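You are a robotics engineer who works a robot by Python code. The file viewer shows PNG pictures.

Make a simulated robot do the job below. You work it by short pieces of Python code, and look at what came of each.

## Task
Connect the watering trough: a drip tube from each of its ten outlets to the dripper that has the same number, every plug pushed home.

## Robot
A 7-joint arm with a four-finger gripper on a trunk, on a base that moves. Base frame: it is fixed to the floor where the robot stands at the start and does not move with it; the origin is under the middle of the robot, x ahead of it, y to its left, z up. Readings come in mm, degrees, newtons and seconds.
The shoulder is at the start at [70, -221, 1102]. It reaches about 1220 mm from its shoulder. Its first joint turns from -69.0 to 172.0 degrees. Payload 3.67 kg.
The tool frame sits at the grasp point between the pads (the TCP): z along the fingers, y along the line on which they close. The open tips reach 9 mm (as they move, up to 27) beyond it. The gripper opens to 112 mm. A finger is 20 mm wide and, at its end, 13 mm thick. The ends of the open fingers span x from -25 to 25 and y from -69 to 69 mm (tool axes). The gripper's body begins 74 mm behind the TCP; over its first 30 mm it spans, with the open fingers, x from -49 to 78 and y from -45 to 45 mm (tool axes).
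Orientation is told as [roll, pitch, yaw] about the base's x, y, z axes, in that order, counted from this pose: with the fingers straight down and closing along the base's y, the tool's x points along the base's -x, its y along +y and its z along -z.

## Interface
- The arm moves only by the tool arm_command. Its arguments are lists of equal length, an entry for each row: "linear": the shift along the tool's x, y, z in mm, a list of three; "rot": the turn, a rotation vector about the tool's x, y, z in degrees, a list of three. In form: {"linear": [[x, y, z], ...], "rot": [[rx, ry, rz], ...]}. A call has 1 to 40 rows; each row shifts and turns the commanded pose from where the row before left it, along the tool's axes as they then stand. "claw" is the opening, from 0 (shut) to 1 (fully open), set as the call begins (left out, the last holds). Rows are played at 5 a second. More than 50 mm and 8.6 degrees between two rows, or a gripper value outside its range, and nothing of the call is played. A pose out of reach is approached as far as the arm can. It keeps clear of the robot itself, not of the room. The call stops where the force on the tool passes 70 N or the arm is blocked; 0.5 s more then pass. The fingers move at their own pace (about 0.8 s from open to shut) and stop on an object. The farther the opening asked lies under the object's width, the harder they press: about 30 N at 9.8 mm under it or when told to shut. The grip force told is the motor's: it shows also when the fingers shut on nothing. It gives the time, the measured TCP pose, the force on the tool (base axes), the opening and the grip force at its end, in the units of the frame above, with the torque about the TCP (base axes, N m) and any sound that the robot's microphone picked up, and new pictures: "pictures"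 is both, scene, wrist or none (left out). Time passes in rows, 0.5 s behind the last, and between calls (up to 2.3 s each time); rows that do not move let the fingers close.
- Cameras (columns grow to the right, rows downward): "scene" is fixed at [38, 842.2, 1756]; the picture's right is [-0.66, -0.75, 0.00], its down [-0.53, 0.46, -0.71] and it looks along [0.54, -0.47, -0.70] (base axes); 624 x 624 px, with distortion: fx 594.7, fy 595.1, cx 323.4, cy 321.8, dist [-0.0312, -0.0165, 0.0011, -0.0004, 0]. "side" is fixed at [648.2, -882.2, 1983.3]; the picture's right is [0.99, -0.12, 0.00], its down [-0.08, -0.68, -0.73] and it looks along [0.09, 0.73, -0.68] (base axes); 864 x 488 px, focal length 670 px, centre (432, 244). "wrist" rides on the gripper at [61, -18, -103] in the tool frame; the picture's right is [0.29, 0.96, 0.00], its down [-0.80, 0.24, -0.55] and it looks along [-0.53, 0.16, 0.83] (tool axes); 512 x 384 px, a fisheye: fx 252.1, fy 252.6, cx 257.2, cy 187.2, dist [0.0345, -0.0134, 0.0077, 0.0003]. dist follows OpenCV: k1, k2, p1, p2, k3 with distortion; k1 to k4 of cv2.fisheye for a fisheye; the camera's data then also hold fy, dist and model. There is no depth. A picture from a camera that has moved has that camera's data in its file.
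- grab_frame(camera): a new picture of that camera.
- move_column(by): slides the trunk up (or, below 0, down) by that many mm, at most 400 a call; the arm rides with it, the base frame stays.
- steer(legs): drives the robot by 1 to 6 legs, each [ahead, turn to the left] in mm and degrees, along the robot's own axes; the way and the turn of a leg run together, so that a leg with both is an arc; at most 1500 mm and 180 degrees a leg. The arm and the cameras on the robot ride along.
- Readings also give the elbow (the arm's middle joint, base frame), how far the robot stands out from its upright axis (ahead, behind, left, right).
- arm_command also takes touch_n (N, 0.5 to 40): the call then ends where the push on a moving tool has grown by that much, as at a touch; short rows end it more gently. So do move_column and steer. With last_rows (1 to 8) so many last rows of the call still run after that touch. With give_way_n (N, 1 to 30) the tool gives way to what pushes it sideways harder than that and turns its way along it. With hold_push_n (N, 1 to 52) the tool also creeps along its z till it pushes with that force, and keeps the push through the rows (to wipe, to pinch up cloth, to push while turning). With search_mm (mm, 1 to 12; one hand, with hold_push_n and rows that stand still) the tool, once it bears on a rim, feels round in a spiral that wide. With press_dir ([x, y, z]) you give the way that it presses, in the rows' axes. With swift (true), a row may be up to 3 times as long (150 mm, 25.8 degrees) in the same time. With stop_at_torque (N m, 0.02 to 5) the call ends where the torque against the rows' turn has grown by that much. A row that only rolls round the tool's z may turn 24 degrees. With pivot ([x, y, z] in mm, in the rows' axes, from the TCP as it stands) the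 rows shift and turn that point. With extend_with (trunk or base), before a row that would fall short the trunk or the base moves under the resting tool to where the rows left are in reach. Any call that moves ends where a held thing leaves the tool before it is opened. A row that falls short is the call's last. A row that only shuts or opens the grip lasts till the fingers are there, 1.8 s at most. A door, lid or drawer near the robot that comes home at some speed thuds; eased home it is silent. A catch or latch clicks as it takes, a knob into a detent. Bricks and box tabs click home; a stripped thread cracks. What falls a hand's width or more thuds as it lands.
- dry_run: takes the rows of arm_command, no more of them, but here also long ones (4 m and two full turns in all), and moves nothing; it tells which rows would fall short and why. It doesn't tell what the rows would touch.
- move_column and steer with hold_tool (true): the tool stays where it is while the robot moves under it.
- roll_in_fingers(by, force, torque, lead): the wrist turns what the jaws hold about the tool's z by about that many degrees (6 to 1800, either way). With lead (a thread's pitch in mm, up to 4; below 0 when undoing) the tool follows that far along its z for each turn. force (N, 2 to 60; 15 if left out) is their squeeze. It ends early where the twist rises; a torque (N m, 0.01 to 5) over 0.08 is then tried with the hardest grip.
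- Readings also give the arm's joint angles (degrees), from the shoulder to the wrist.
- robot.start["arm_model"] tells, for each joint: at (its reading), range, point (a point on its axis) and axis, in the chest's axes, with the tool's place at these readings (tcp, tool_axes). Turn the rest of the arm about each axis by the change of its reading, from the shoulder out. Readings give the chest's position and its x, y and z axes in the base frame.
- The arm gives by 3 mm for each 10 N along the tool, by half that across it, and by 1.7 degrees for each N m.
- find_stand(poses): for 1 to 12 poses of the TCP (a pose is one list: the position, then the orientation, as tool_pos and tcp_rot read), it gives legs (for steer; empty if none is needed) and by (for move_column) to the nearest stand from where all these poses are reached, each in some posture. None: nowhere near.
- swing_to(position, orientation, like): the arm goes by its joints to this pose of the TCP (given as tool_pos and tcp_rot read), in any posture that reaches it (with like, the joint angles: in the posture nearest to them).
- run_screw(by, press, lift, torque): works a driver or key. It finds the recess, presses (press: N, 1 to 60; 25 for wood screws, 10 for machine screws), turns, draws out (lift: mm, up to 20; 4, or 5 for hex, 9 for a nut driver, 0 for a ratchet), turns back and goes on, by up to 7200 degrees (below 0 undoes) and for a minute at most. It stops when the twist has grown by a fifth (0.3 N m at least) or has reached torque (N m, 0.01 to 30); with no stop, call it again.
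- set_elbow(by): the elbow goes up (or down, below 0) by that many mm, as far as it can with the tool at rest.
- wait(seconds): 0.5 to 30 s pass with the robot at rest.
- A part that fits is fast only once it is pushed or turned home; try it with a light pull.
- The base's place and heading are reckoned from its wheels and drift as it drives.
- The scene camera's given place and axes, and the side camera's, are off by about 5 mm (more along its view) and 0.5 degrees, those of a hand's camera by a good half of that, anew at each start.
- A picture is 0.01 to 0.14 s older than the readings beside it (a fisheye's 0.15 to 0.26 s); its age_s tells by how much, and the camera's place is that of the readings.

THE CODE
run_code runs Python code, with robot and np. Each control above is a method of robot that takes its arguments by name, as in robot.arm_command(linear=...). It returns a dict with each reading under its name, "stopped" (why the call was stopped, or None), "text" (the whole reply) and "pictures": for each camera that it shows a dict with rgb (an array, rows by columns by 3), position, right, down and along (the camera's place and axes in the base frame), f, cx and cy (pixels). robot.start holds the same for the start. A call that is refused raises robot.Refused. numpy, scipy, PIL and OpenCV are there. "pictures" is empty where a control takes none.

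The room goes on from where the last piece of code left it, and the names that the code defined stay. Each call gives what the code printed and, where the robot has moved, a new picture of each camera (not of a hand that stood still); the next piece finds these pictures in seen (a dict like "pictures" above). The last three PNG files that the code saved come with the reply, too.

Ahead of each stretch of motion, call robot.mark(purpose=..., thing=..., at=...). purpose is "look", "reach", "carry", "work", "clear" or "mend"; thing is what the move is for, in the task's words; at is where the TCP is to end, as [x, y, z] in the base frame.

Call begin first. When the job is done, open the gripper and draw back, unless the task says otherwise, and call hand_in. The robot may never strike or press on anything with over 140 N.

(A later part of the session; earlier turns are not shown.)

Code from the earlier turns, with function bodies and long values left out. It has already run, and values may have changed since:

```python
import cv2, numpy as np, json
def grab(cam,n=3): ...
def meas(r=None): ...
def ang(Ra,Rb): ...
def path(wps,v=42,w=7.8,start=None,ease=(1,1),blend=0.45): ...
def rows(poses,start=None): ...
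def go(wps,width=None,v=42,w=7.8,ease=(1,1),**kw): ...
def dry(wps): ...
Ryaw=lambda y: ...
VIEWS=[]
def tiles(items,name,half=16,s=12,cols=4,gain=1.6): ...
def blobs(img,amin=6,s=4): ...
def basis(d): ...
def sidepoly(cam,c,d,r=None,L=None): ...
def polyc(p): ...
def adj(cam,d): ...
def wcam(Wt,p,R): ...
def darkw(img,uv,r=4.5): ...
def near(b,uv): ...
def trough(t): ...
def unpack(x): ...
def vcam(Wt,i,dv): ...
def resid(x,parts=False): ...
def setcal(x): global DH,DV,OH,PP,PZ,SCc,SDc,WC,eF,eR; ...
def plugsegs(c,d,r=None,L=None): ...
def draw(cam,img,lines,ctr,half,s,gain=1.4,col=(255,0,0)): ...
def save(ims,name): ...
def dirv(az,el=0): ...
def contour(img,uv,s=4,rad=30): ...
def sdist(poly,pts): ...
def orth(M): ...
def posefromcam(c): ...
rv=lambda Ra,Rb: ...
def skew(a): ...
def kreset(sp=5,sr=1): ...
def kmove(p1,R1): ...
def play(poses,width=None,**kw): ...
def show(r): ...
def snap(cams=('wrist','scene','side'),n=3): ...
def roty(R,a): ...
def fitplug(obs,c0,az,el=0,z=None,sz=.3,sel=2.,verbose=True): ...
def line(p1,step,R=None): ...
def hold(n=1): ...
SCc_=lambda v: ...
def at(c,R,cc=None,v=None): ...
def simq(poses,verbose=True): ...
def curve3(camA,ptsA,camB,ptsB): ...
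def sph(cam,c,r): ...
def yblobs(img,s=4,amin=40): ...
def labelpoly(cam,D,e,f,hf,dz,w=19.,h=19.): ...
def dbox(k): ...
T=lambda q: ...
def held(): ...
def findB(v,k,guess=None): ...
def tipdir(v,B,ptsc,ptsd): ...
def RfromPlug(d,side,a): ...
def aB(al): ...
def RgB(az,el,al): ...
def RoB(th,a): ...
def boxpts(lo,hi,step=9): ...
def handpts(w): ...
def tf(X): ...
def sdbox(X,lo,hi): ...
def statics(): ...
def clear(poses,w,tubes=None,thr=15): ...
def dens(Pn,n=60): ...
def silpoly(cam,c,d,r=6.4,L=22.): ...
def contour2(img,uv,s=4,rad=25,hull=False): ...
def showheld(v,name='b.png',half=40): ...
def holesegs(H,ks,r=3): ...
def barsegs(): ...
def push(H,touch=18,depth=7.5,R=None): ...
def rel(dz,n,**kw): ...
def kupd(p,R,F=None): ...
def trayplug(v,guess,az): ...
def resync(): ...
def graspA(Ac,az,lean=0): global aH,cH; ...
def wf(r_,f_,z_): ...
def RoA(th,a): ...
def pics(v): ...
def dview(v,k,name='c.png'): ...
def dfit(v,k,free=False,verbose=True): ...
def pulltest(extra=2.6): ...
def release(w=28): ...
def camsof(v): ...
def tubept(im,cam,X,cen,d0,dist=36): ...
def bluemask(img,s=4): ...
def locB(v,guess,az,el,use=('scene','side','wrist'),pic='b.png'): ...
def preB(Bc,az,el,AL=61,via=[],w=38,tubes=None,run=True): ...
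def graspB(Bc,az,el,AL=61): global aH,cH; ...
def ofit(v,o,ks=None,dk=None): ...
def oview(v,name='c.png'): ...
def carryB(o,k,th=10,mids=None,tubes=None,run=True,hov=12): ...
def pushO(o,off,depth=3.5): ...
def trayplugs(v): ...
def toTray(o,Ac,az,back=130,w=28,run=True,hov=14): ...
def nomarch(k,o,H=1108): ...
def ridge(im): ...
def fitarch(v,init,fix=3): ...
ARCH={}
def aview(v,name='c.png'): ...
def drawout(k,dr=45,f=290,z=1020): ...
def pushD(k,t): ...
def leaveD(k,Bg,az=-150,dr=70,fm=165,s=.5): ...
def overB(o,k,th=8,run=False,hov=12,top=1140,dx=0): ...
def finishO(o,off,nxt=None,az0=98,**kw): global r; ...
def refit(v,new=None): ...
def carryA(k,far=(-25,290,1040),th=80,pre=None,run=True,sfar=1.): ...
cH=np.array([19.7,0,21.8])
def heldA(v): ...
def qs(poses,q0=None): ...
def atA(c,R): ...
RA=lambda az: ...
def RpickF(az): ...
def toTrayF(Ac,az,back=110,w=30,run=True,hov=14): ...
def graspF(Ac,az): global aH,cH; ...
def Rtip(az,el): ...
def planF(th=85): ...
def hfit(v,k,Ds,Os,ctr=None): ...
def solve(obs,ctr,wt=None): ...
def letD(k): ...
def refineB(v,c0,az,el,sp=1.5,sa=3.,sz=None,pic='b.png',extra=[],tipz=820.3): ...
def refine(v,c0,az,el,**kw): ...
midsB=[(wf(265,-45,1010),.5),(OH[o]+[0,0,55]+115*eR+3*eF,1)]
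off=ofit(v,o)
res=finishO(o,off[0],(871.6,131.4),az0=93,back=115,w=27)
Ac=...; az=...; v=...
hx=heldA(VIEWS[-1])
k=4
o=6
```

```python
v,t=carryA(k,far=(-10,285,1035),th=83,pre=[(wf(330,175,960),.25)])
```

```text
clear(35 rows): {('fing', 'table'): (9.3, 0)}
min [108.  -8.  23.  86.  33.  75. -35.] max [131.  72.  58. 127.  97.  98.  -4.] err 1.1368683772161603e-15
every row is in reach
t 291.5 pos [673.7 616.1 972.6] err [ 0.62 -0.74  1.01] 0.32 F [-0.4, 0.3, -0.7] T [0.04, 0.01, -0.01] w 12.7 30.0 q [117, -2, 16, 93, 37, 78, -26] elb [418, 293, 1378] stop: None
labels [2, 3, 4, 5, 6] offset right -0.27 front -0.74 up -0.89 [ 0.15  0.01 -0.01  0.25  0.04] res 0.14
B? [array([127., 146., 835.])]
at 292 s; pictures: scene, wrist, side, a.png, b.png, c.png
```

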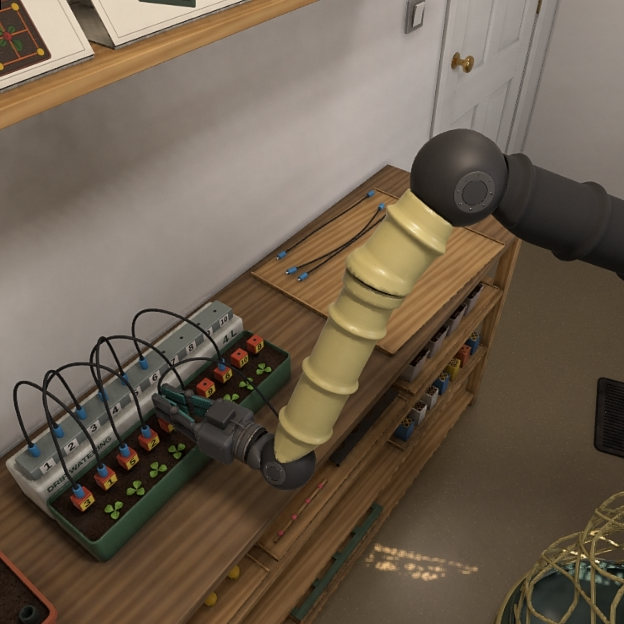

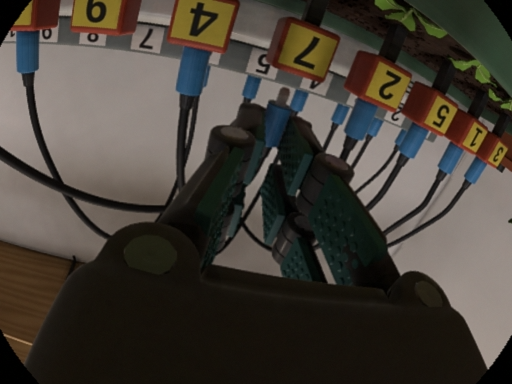

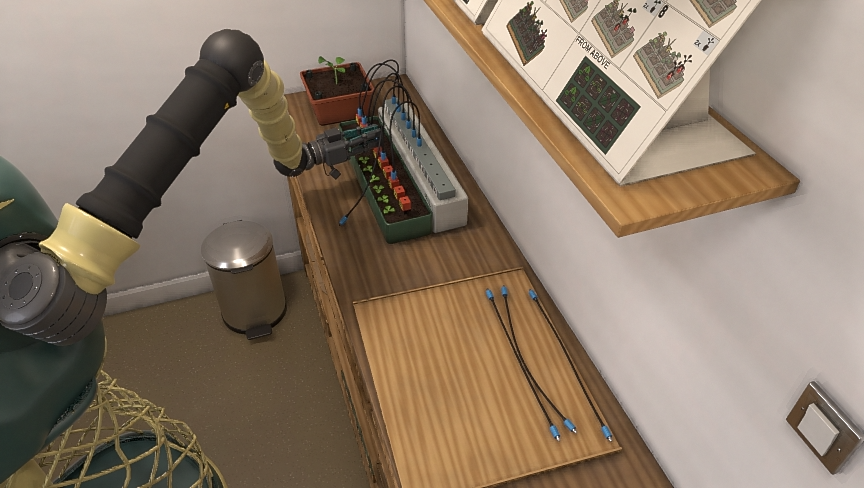

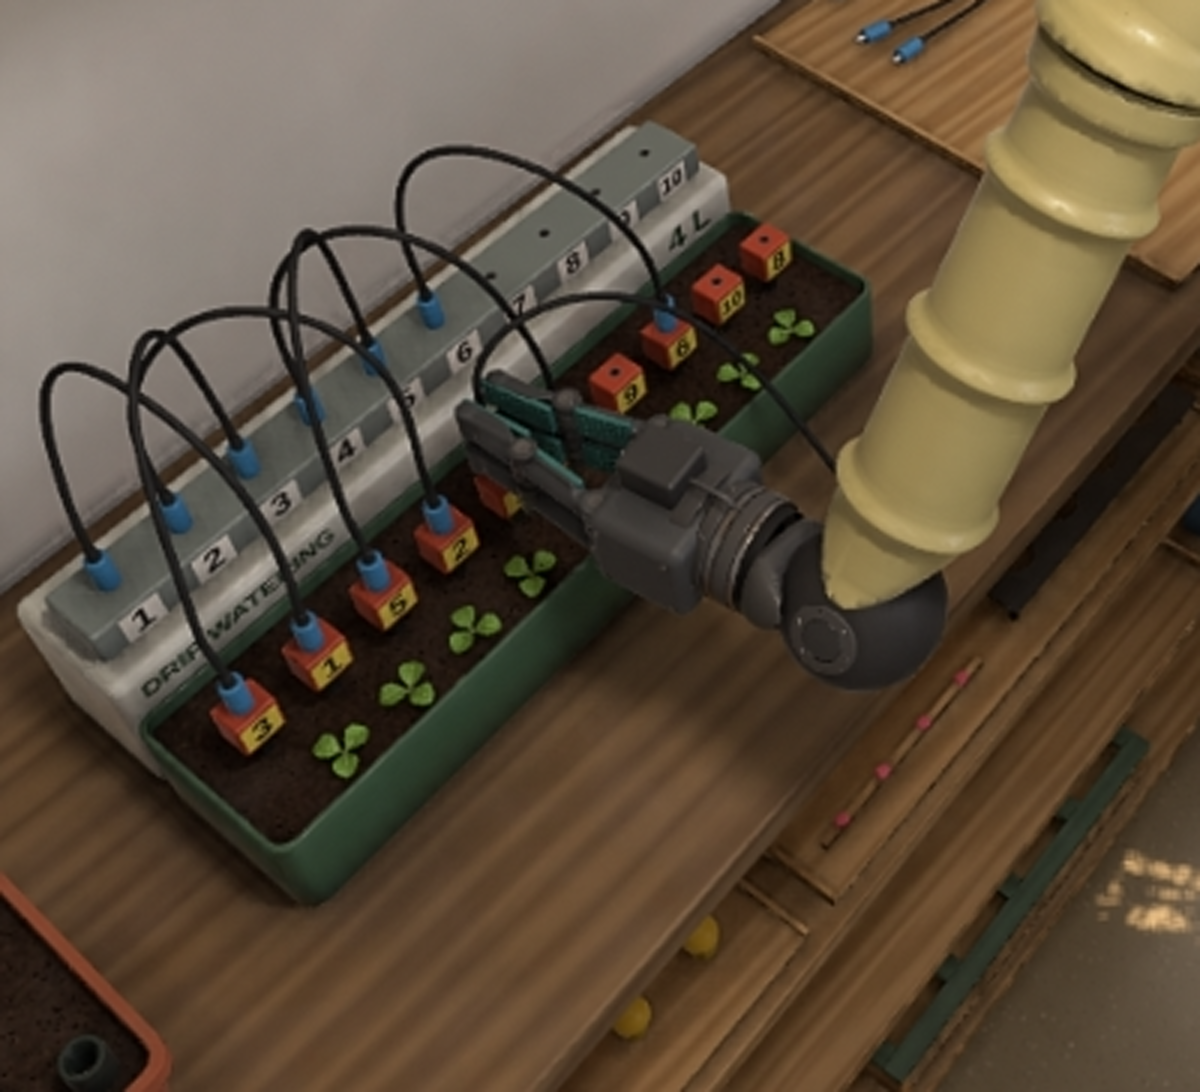

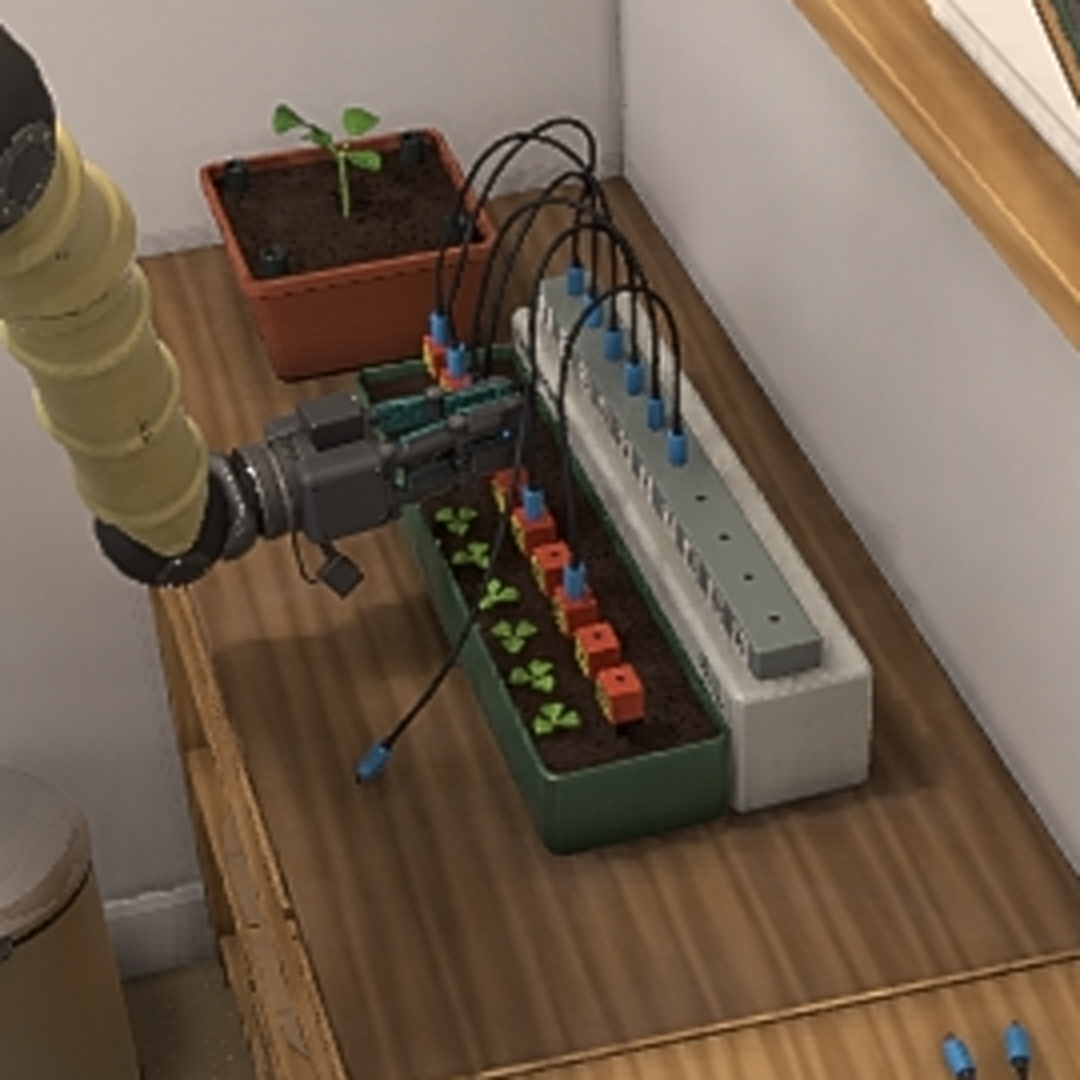

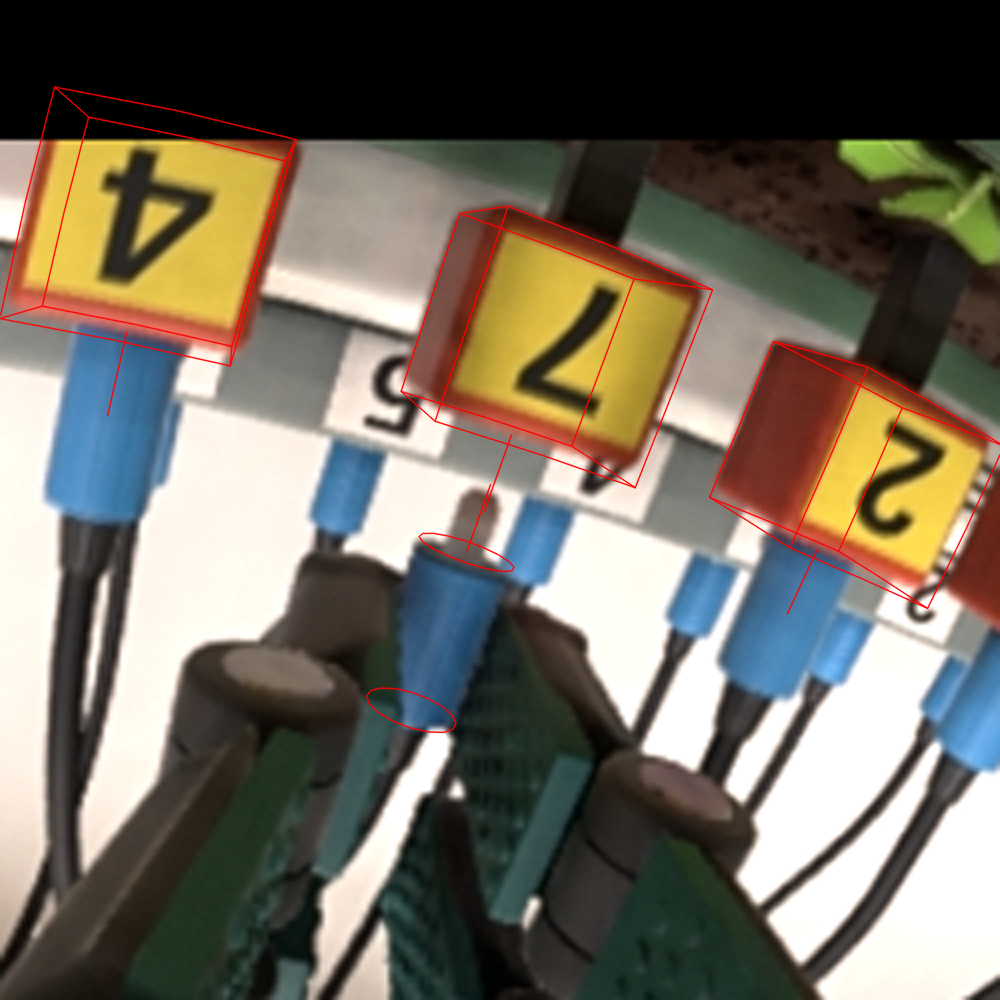

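```python
if pushD(k,t):
    r=pulltest(2.4)
    v,(Bc,az,el)=leaveD(k,wf(127,146,835),-165)
    print(Bc,az,el,tf(Bc))
```

```text
t 294.5 pos [671.  615.8 954.3] err [-2.62 -1.86  7.13] 0.74 F [-2.0, -4.0, 12.2] T [-0.03, -0.22, -0.07] w 12.7 30.0 q [115, -3, 16, 92, 37, 79, -25] elb [420, 301, 1363] stop: None
    heard: snap
plug centre: right 1.4 front 2.7 up 10.8 F right 3.5 front 2.8 up 12.2
t 295.3 pos [673.1 617.1 954.5] err [-0.52 -0.56 -2.2 ] 0.68 F [-2.1, -0.9, -5.6] T [-0.07, 0.19, -0.03] w 12.7 29.8 q [116, -2, 17, 92, 37, 79, -26] elb [421, 295, 1369] stop: None
pull 5.6 N, rose 0.2
t 296.8 pos [674.4 617.  954.3] err [ 0.77 -0.66 -2.41] 0.92 F [0.0, 0.0, 0.1] T [0.02, -0.03, -0.02] w 27.6 0.1 q [116, -2, 17, 92, 37, 78, -26] elb [421, 295, 1369] stop: None
    mean force: [-0.2, -0.08, -0.93]
clear(14 rows): {('fing', 'd3'): (7.1, 0), ('fing', 'd4'): (4.4, 0), ('fing', 'd5'): (6.0, 0), ('fing', 'plugD3'): (11.9, 0), ('fing', 'plugD5'): (10.6, 1), ('fing', 'plugD4'): (8.0, 0), ('fing', 3): (13.1, 0)}
min [116.  -1.  18.  93.  37.  80. -27.] max [121.  12.  44.  99.  82.  94.  14.] err 1.2316074086508404e-15
t 300.0 pos [ 545.   518.7 1001. ] err [-2.09 -1.69  1.  ] 0.77 F [-0.4, 0.3, -0.2] T [0.01, -0.02, -0.02] w 27.6 0.1 q [118, 15, 48, 100, 79, 95, 14] elb [509, 186, 1394] stop: None
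seen by ['side', 'wrist'] [ 584.09  444.05  835.9  -169.76  -45.7    -0.16   -0.01    0.22   -0.01] trough coords [129.48 145.12 835.9 ] tip z 821.5822085396658
[584.09 444.05 835.9 ] -169.75811440222498 -45.702671101822006 [129.48 145.12 835.9 ]
at 300 s; pictures: scene, wrist, side, a.png, b.png, c.png
```

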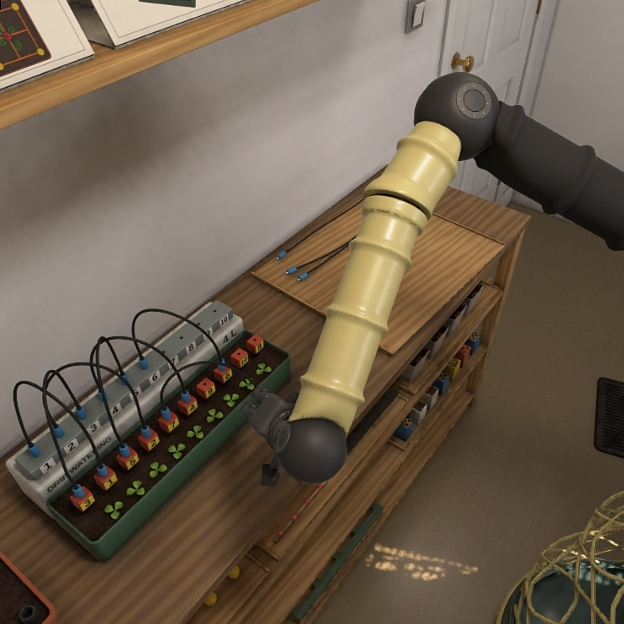

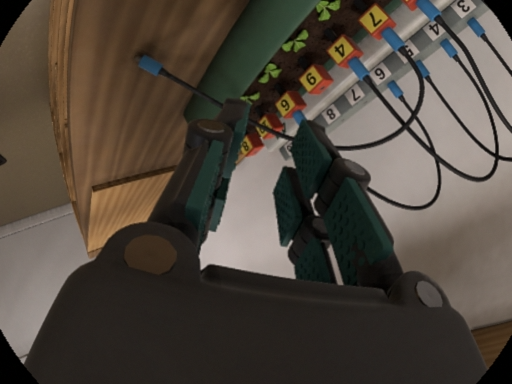

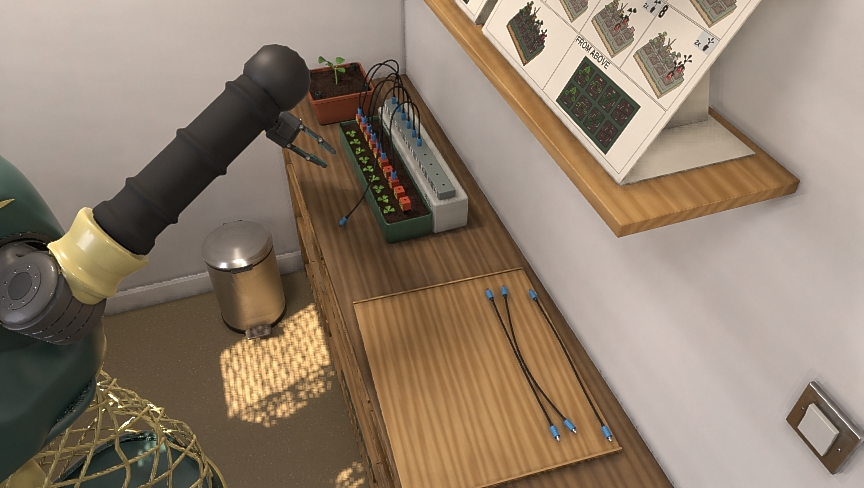

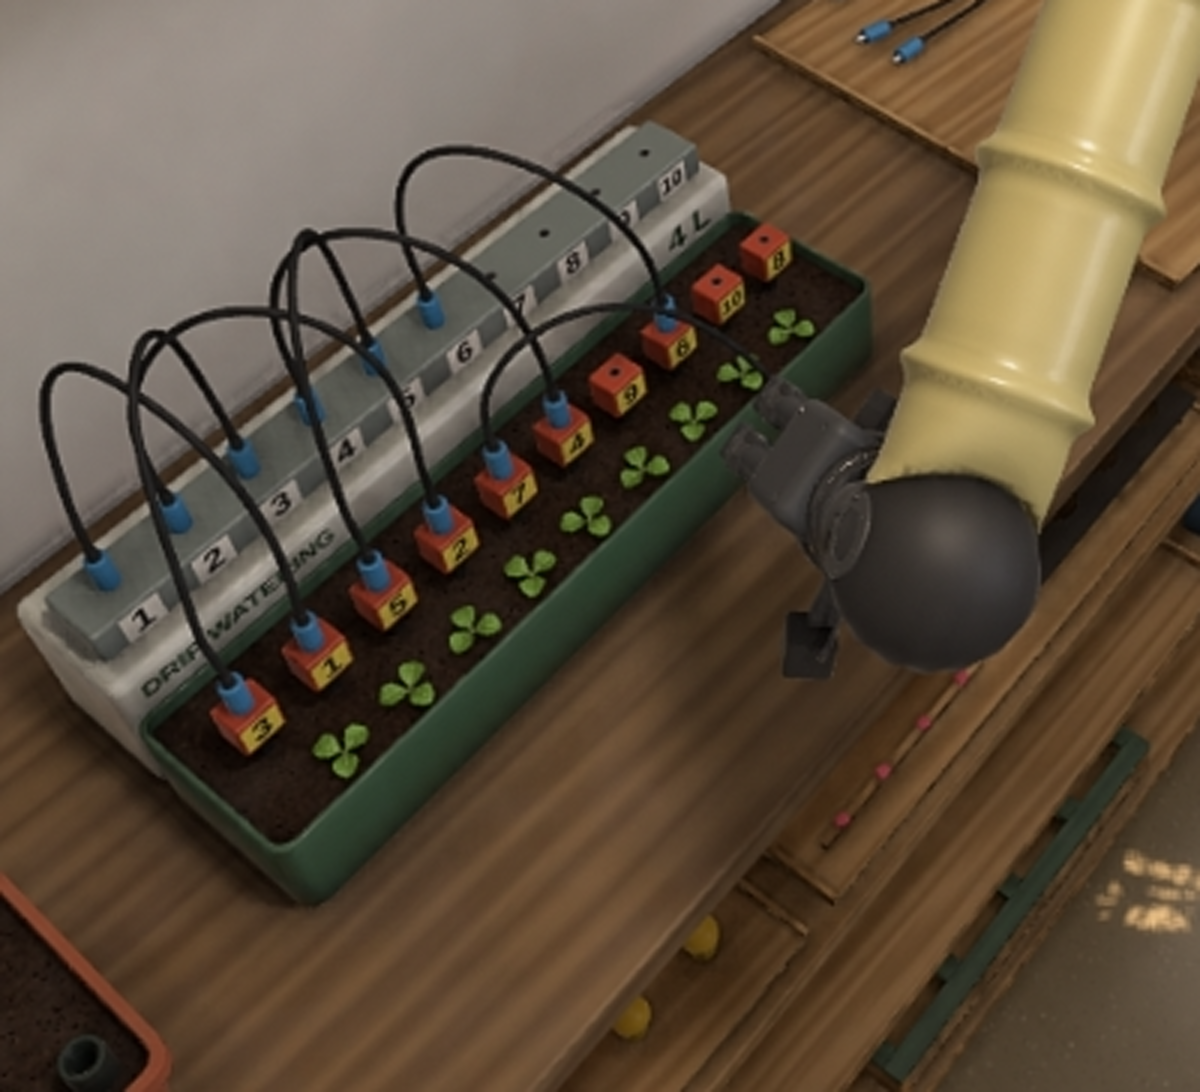

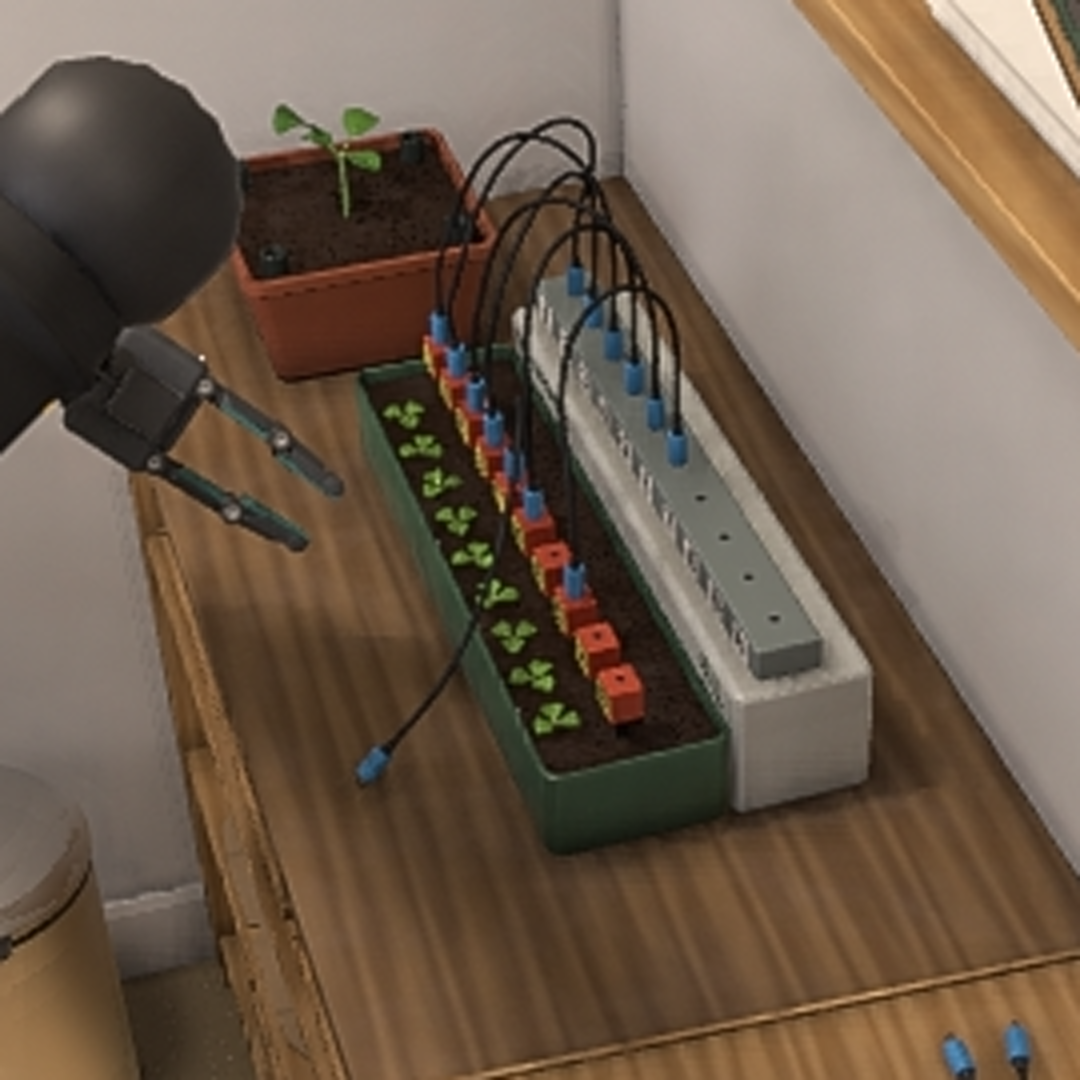

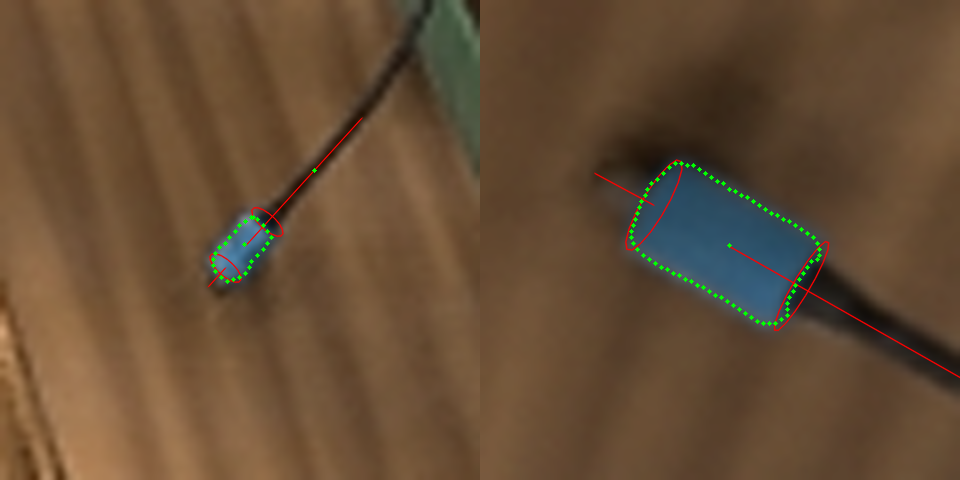

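```python
v,out=preB(Bc,az,el,tubes=ARCH)
print(out, np.linalg.norm(out[0]-Bc))
if np.linalg.norm(out[0]-Bc)<5:
    graspB(*out)
    overB(o,k)
```

```text
clear(19 rows): {('fing', 'table'): (9.6, 19)}
min [115.  14.  46.  99.  80.  61.  16.] max [120.  36.  47. 108.  94.  94. 105.] err 1.5158245029548805e-15
t 304.2 pos [594.6 444.7 877.8] err [ 1.17 -1.04  2.2 ] 0.35 F [0.0, 0.6, 0.9] T [-0.05, -0.01, -0.01] w 37.8 0.1 q [108, 41, 57, 106, 80, 69, 103] elb [622, 2, 1280] stop: None
refinedB [ 585.24  444.36  834.75 -167.7   -46.3    -0.22] shift [ 1.15  0.31 -1.15] res 0.12
in tool [-20.59  -0.24  37.29] [-0.87  0.02  0.49]
(array([585.24, 444.36, 834.75]), np.float64(-167.70496238628377), np.float64(-46.297124922536575)) 1.6546217768314568
t 305.3 pos [598.6 447.8 861.8] err [ 0.71  0.69 -0.34] 0.3 F [-0.5, 0.3, 0.4] T [-0.02, 0.02, -0.01] w 24.9 0.1 q [107, 41, 56, 105, 78, 68, 102] elb [626, 2, 1272] stop: None
refinedB [ 583.47  444.3   835.4  -167.61  -49.41   -0.68] shift [-1.77 -0.06  0.65] res 0.33
in tool [-22.44   0.21  20.83] [-0.85  0.    0.53]
t 305.8 pos [599.  447.5 861.6] err [ 0.7  -0.22 -0.37] 0.23 F [-0.5, -0.6, 0.0] T [-0.02, 0.03, 0.01] w 12.8 29.3 q [107, 41, 56, 105, 78, 68, 102] elb [622, 3, 1270] stop: None
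    mean force: [-0.27, -0.07, 0.0]
clear(27 rows): {('fing', 'table'): (8.1, 0), ('fing', 'bar'): (5.6, 27), ('fing', 'plugO5'): (17.3, 27), ('fing', 5): (16.7, 27)}
min [ 85.  40.  56.  71.  79.  37. -41.] max [117.  55.  92. 106. 123.  75. 102.] err 1.1368683772161603e-15
max span 242.27144449933314
every row is in reach
at 306 s; pictures: scene, wrist, side, b.png, c.png
```

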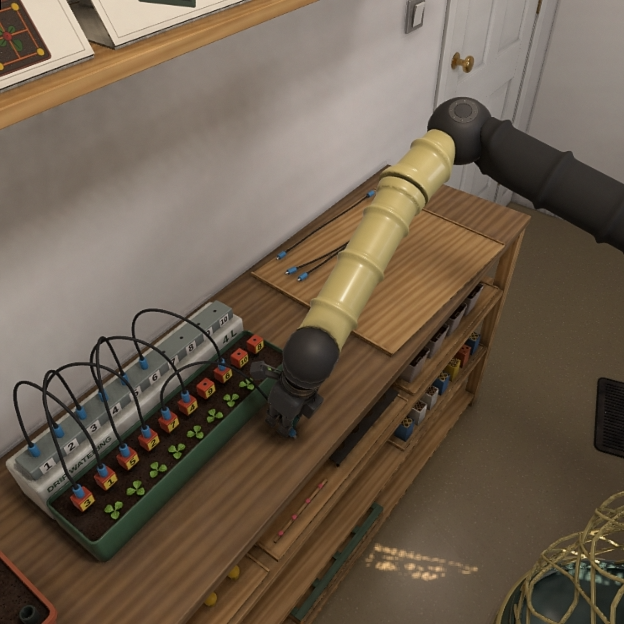

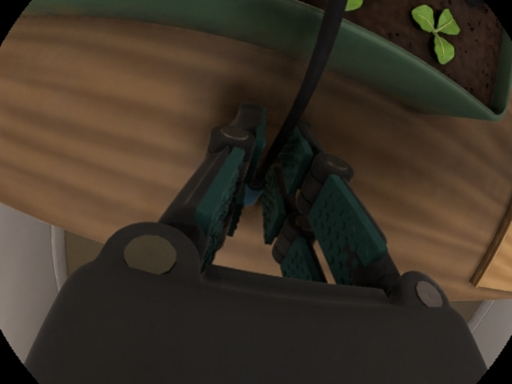

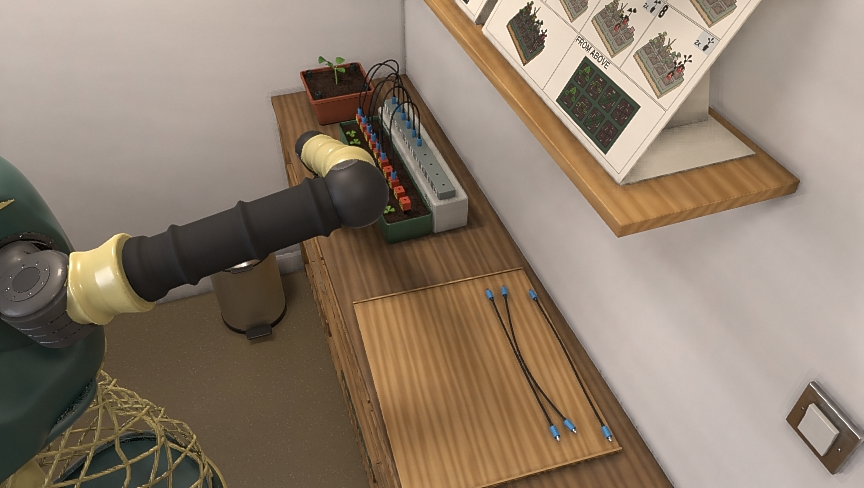

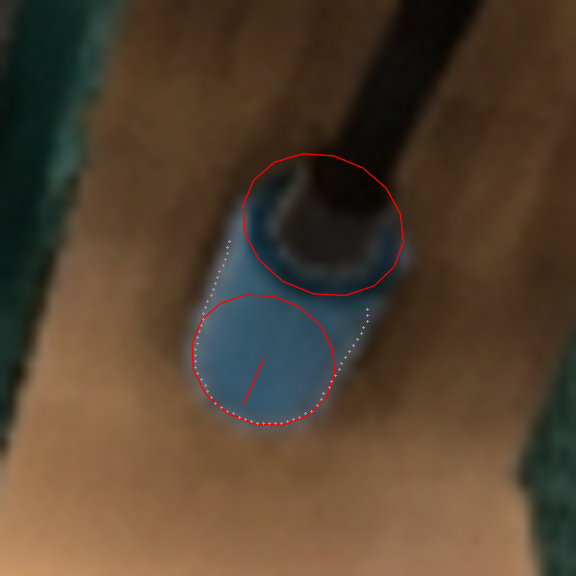

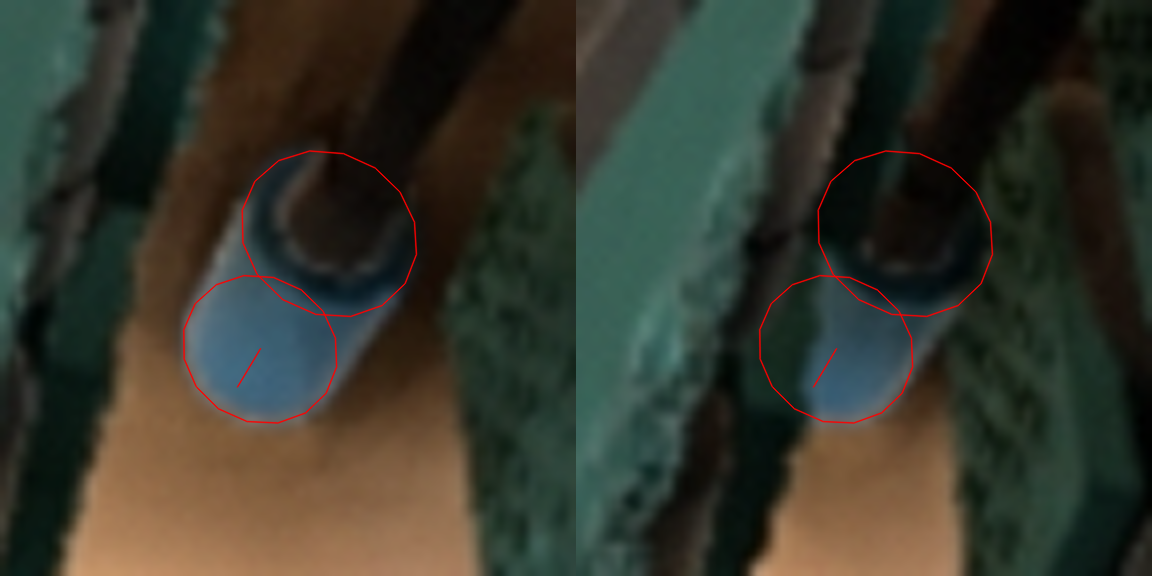

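```python
cH=np.array([-21.8,0,21.3]);aH=np.array([-.864,0,.503]);aH/=np.linalg.norm(aH)
v,RO=overB(o,k,run=True); off=ofit(v,o); print(off)
```

```text
clear(27 rows): {('fing', 'table'): (8.1, 0), ('fing', 'bar'): (5.4, 27), ('fing', 'plugO5'): (18.9, 27), ('fing', 5): (18.8, 27)}
min [ 84.  41.  56.  72.  79.  36. -43.] max [117.  56.  93. 106. 124.  74. 102.] err 1.5158245029548805e-15
max span 242.31361829832775
t 311.5 pos [ 815.7  535.8 1004.6] err [-0.46 -0.97  1.28] 0.16 F [0.9, -0.4, -0.5] T [0.0, 0.0, 0.0] w 12.8 29.2 q [85, 53, 92, 77, 124, 35, -43] elb [639, -96, 1143] stop: None
O 7 pix [241.9  254.75] offset right 0.13 front -1.10
[array([1.1 , 0.11, 0.  ])]
at 311 s; pictures: scene, wrist, side, a.png, b.png, c.png
```

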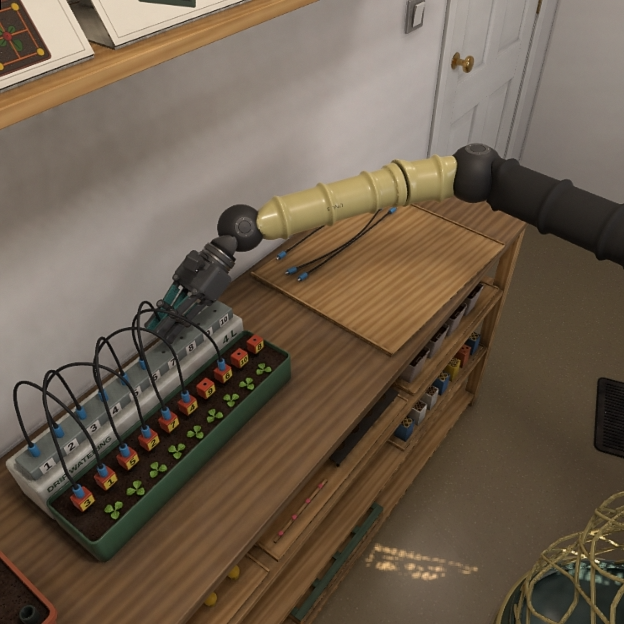

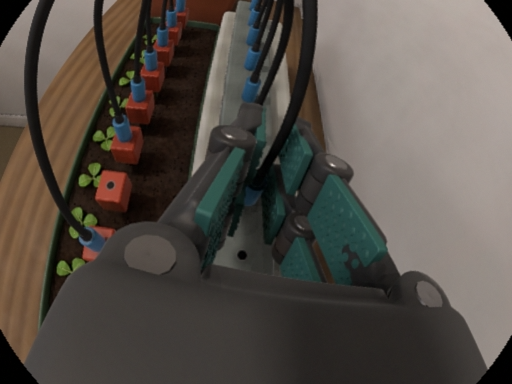

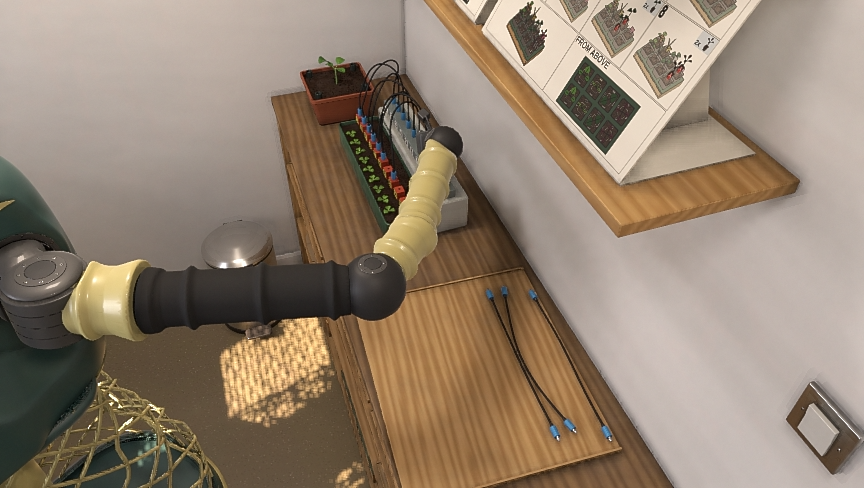

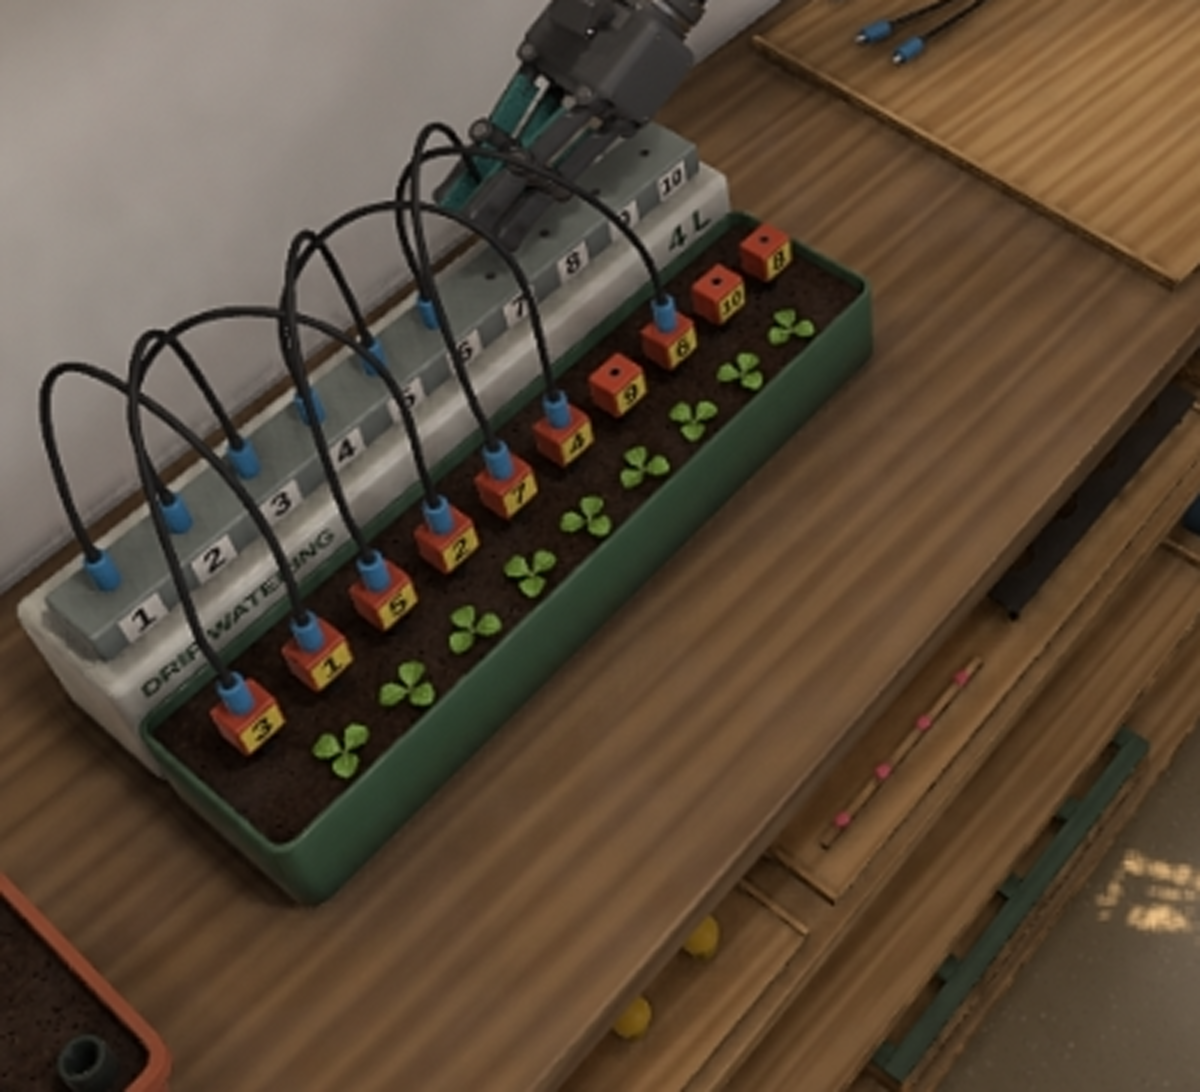

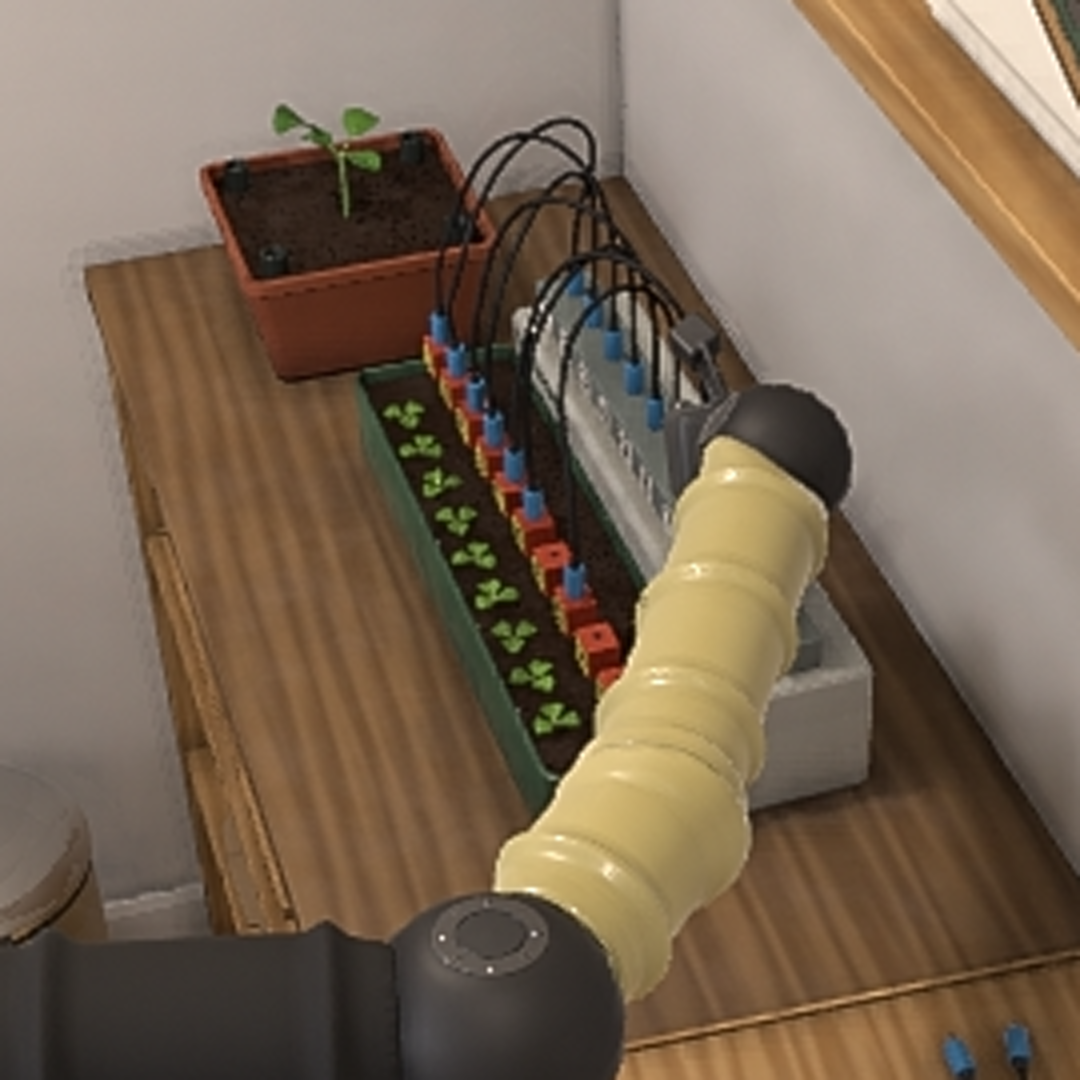

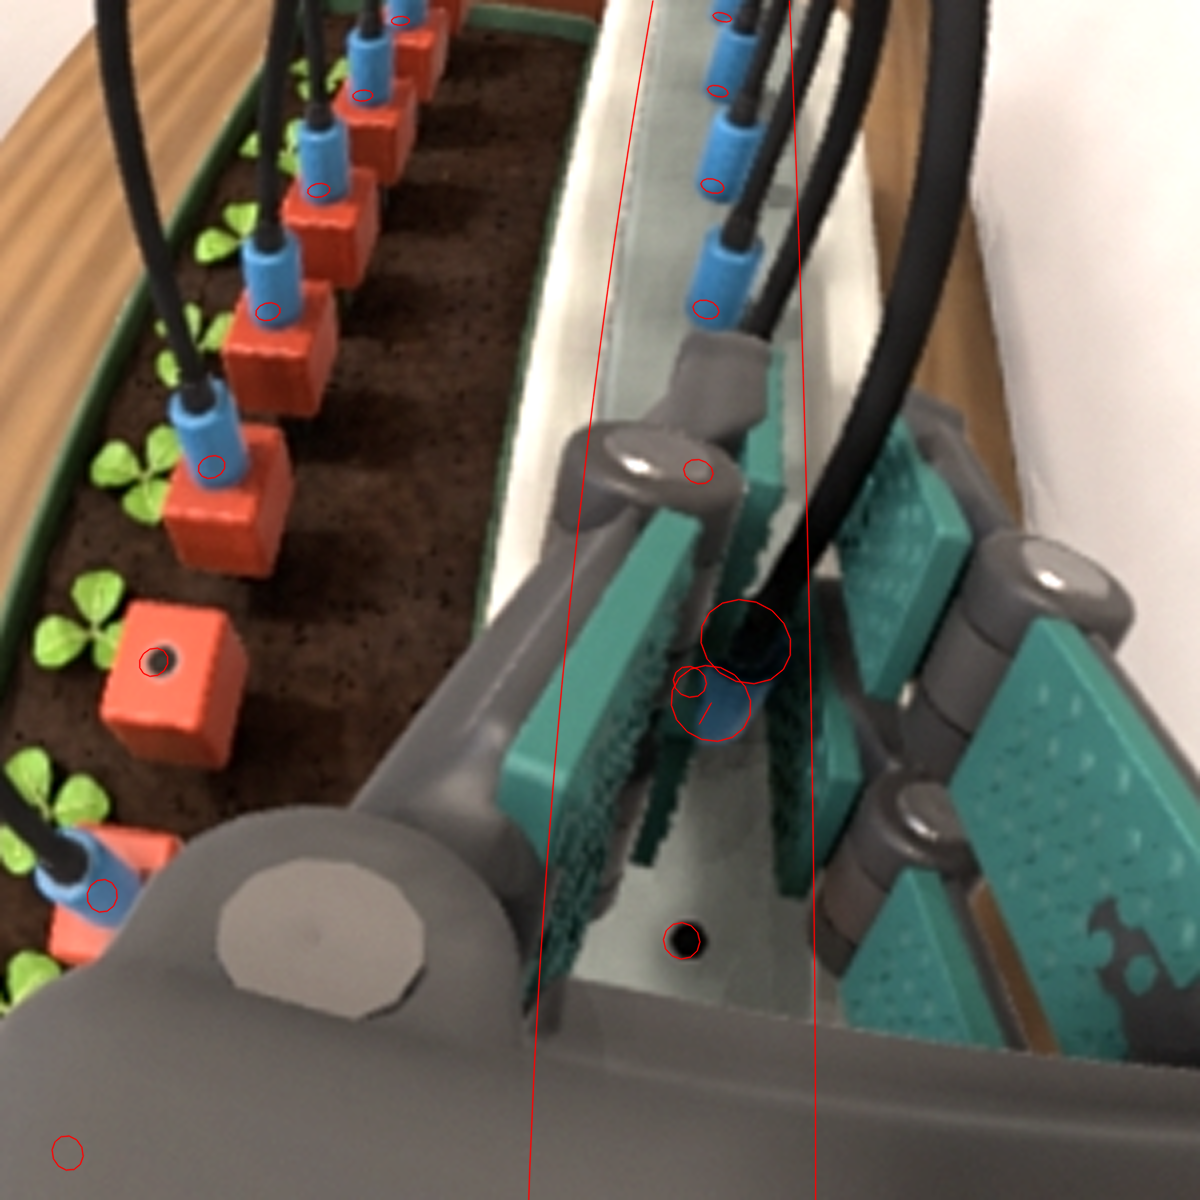

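```python
res=finishO(o,off[0],(910.9,136.3),az0=97,back=110,w=22)
if res is not None:
    v,Ac,az=res; refit(v,(k,o))
```

```text
plug [910.9  136.32 833.82  97.54  -0.  ] res 0.24 58
t 314.6 pos [813.3 547.4 984.8] err [-1.38 -1.22  6.97] 0.61 F [1.5, 3.9, 13.8] T [0.23, -0.1, 0.03] w 12.8 30.0 q [83, 52, 92, 75, 125, 34, -45] elb [640, -85, 1130] stop: None
    heard: snap
plug centre: right 0.6 front 1.4 up 10.5 F right -3.5 front -2.3 up 13.8
t 315.4 pos [813.5 547.8 984.9] err [-1.17 -0.81 -2.9 ] 0.18 F [0.8, 2.1, -2.3] T [0.09, -0.01, -0.01] w 12.8 29.9 q [84, 52, 92, 76, 124, 34, -44] elb [639, -85, 1134] stop: None
pull 2.3 N, rose 0.1
t 316.3 pos [815.2 546.1 987.6] err [ 0.6  -2.42 -0.12] 0.19 F [-0.5, 0.6, 0.4] T [0.01, 0.01, 0.02] w 28.5 0.1 q [84, 52, 92, 76, 124, 34, -44] elb [641, -85, 1135] stop: None
    mean force: [0.1, 0.72, -0.45]
clear(17 rows): {('fing', 'bar'): (7.7, 0), ('fing', 'plugO6'): (2.8, 0)}
min [ 84.  53.  70.  76.  95.  35. -44.] max [100.  70.  94.  84. 124.  83. -36.] err 1.3263464400855204e-15
t 320.8 pos [911.9 118.2 871.6] err [-1.62  1.71  1.4 ] 0.41 F [-0.5, 0.4, -0.1] T [-0.02, 0.03, -0.03] w 21.5 0.0 q [95, 70, 74, 79, 94, 79, -42] elb [610, -249, 1180] stop: None
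refined [910.04 137.34 834.77  98.22  -0.87   0.06] shift [-0.86  1.02  0.17] res 0.2
in tool [19.57 -0.52 36.74]
at 321 s; pictures: scene, wrist, side, a.png, b.png, c.png
```

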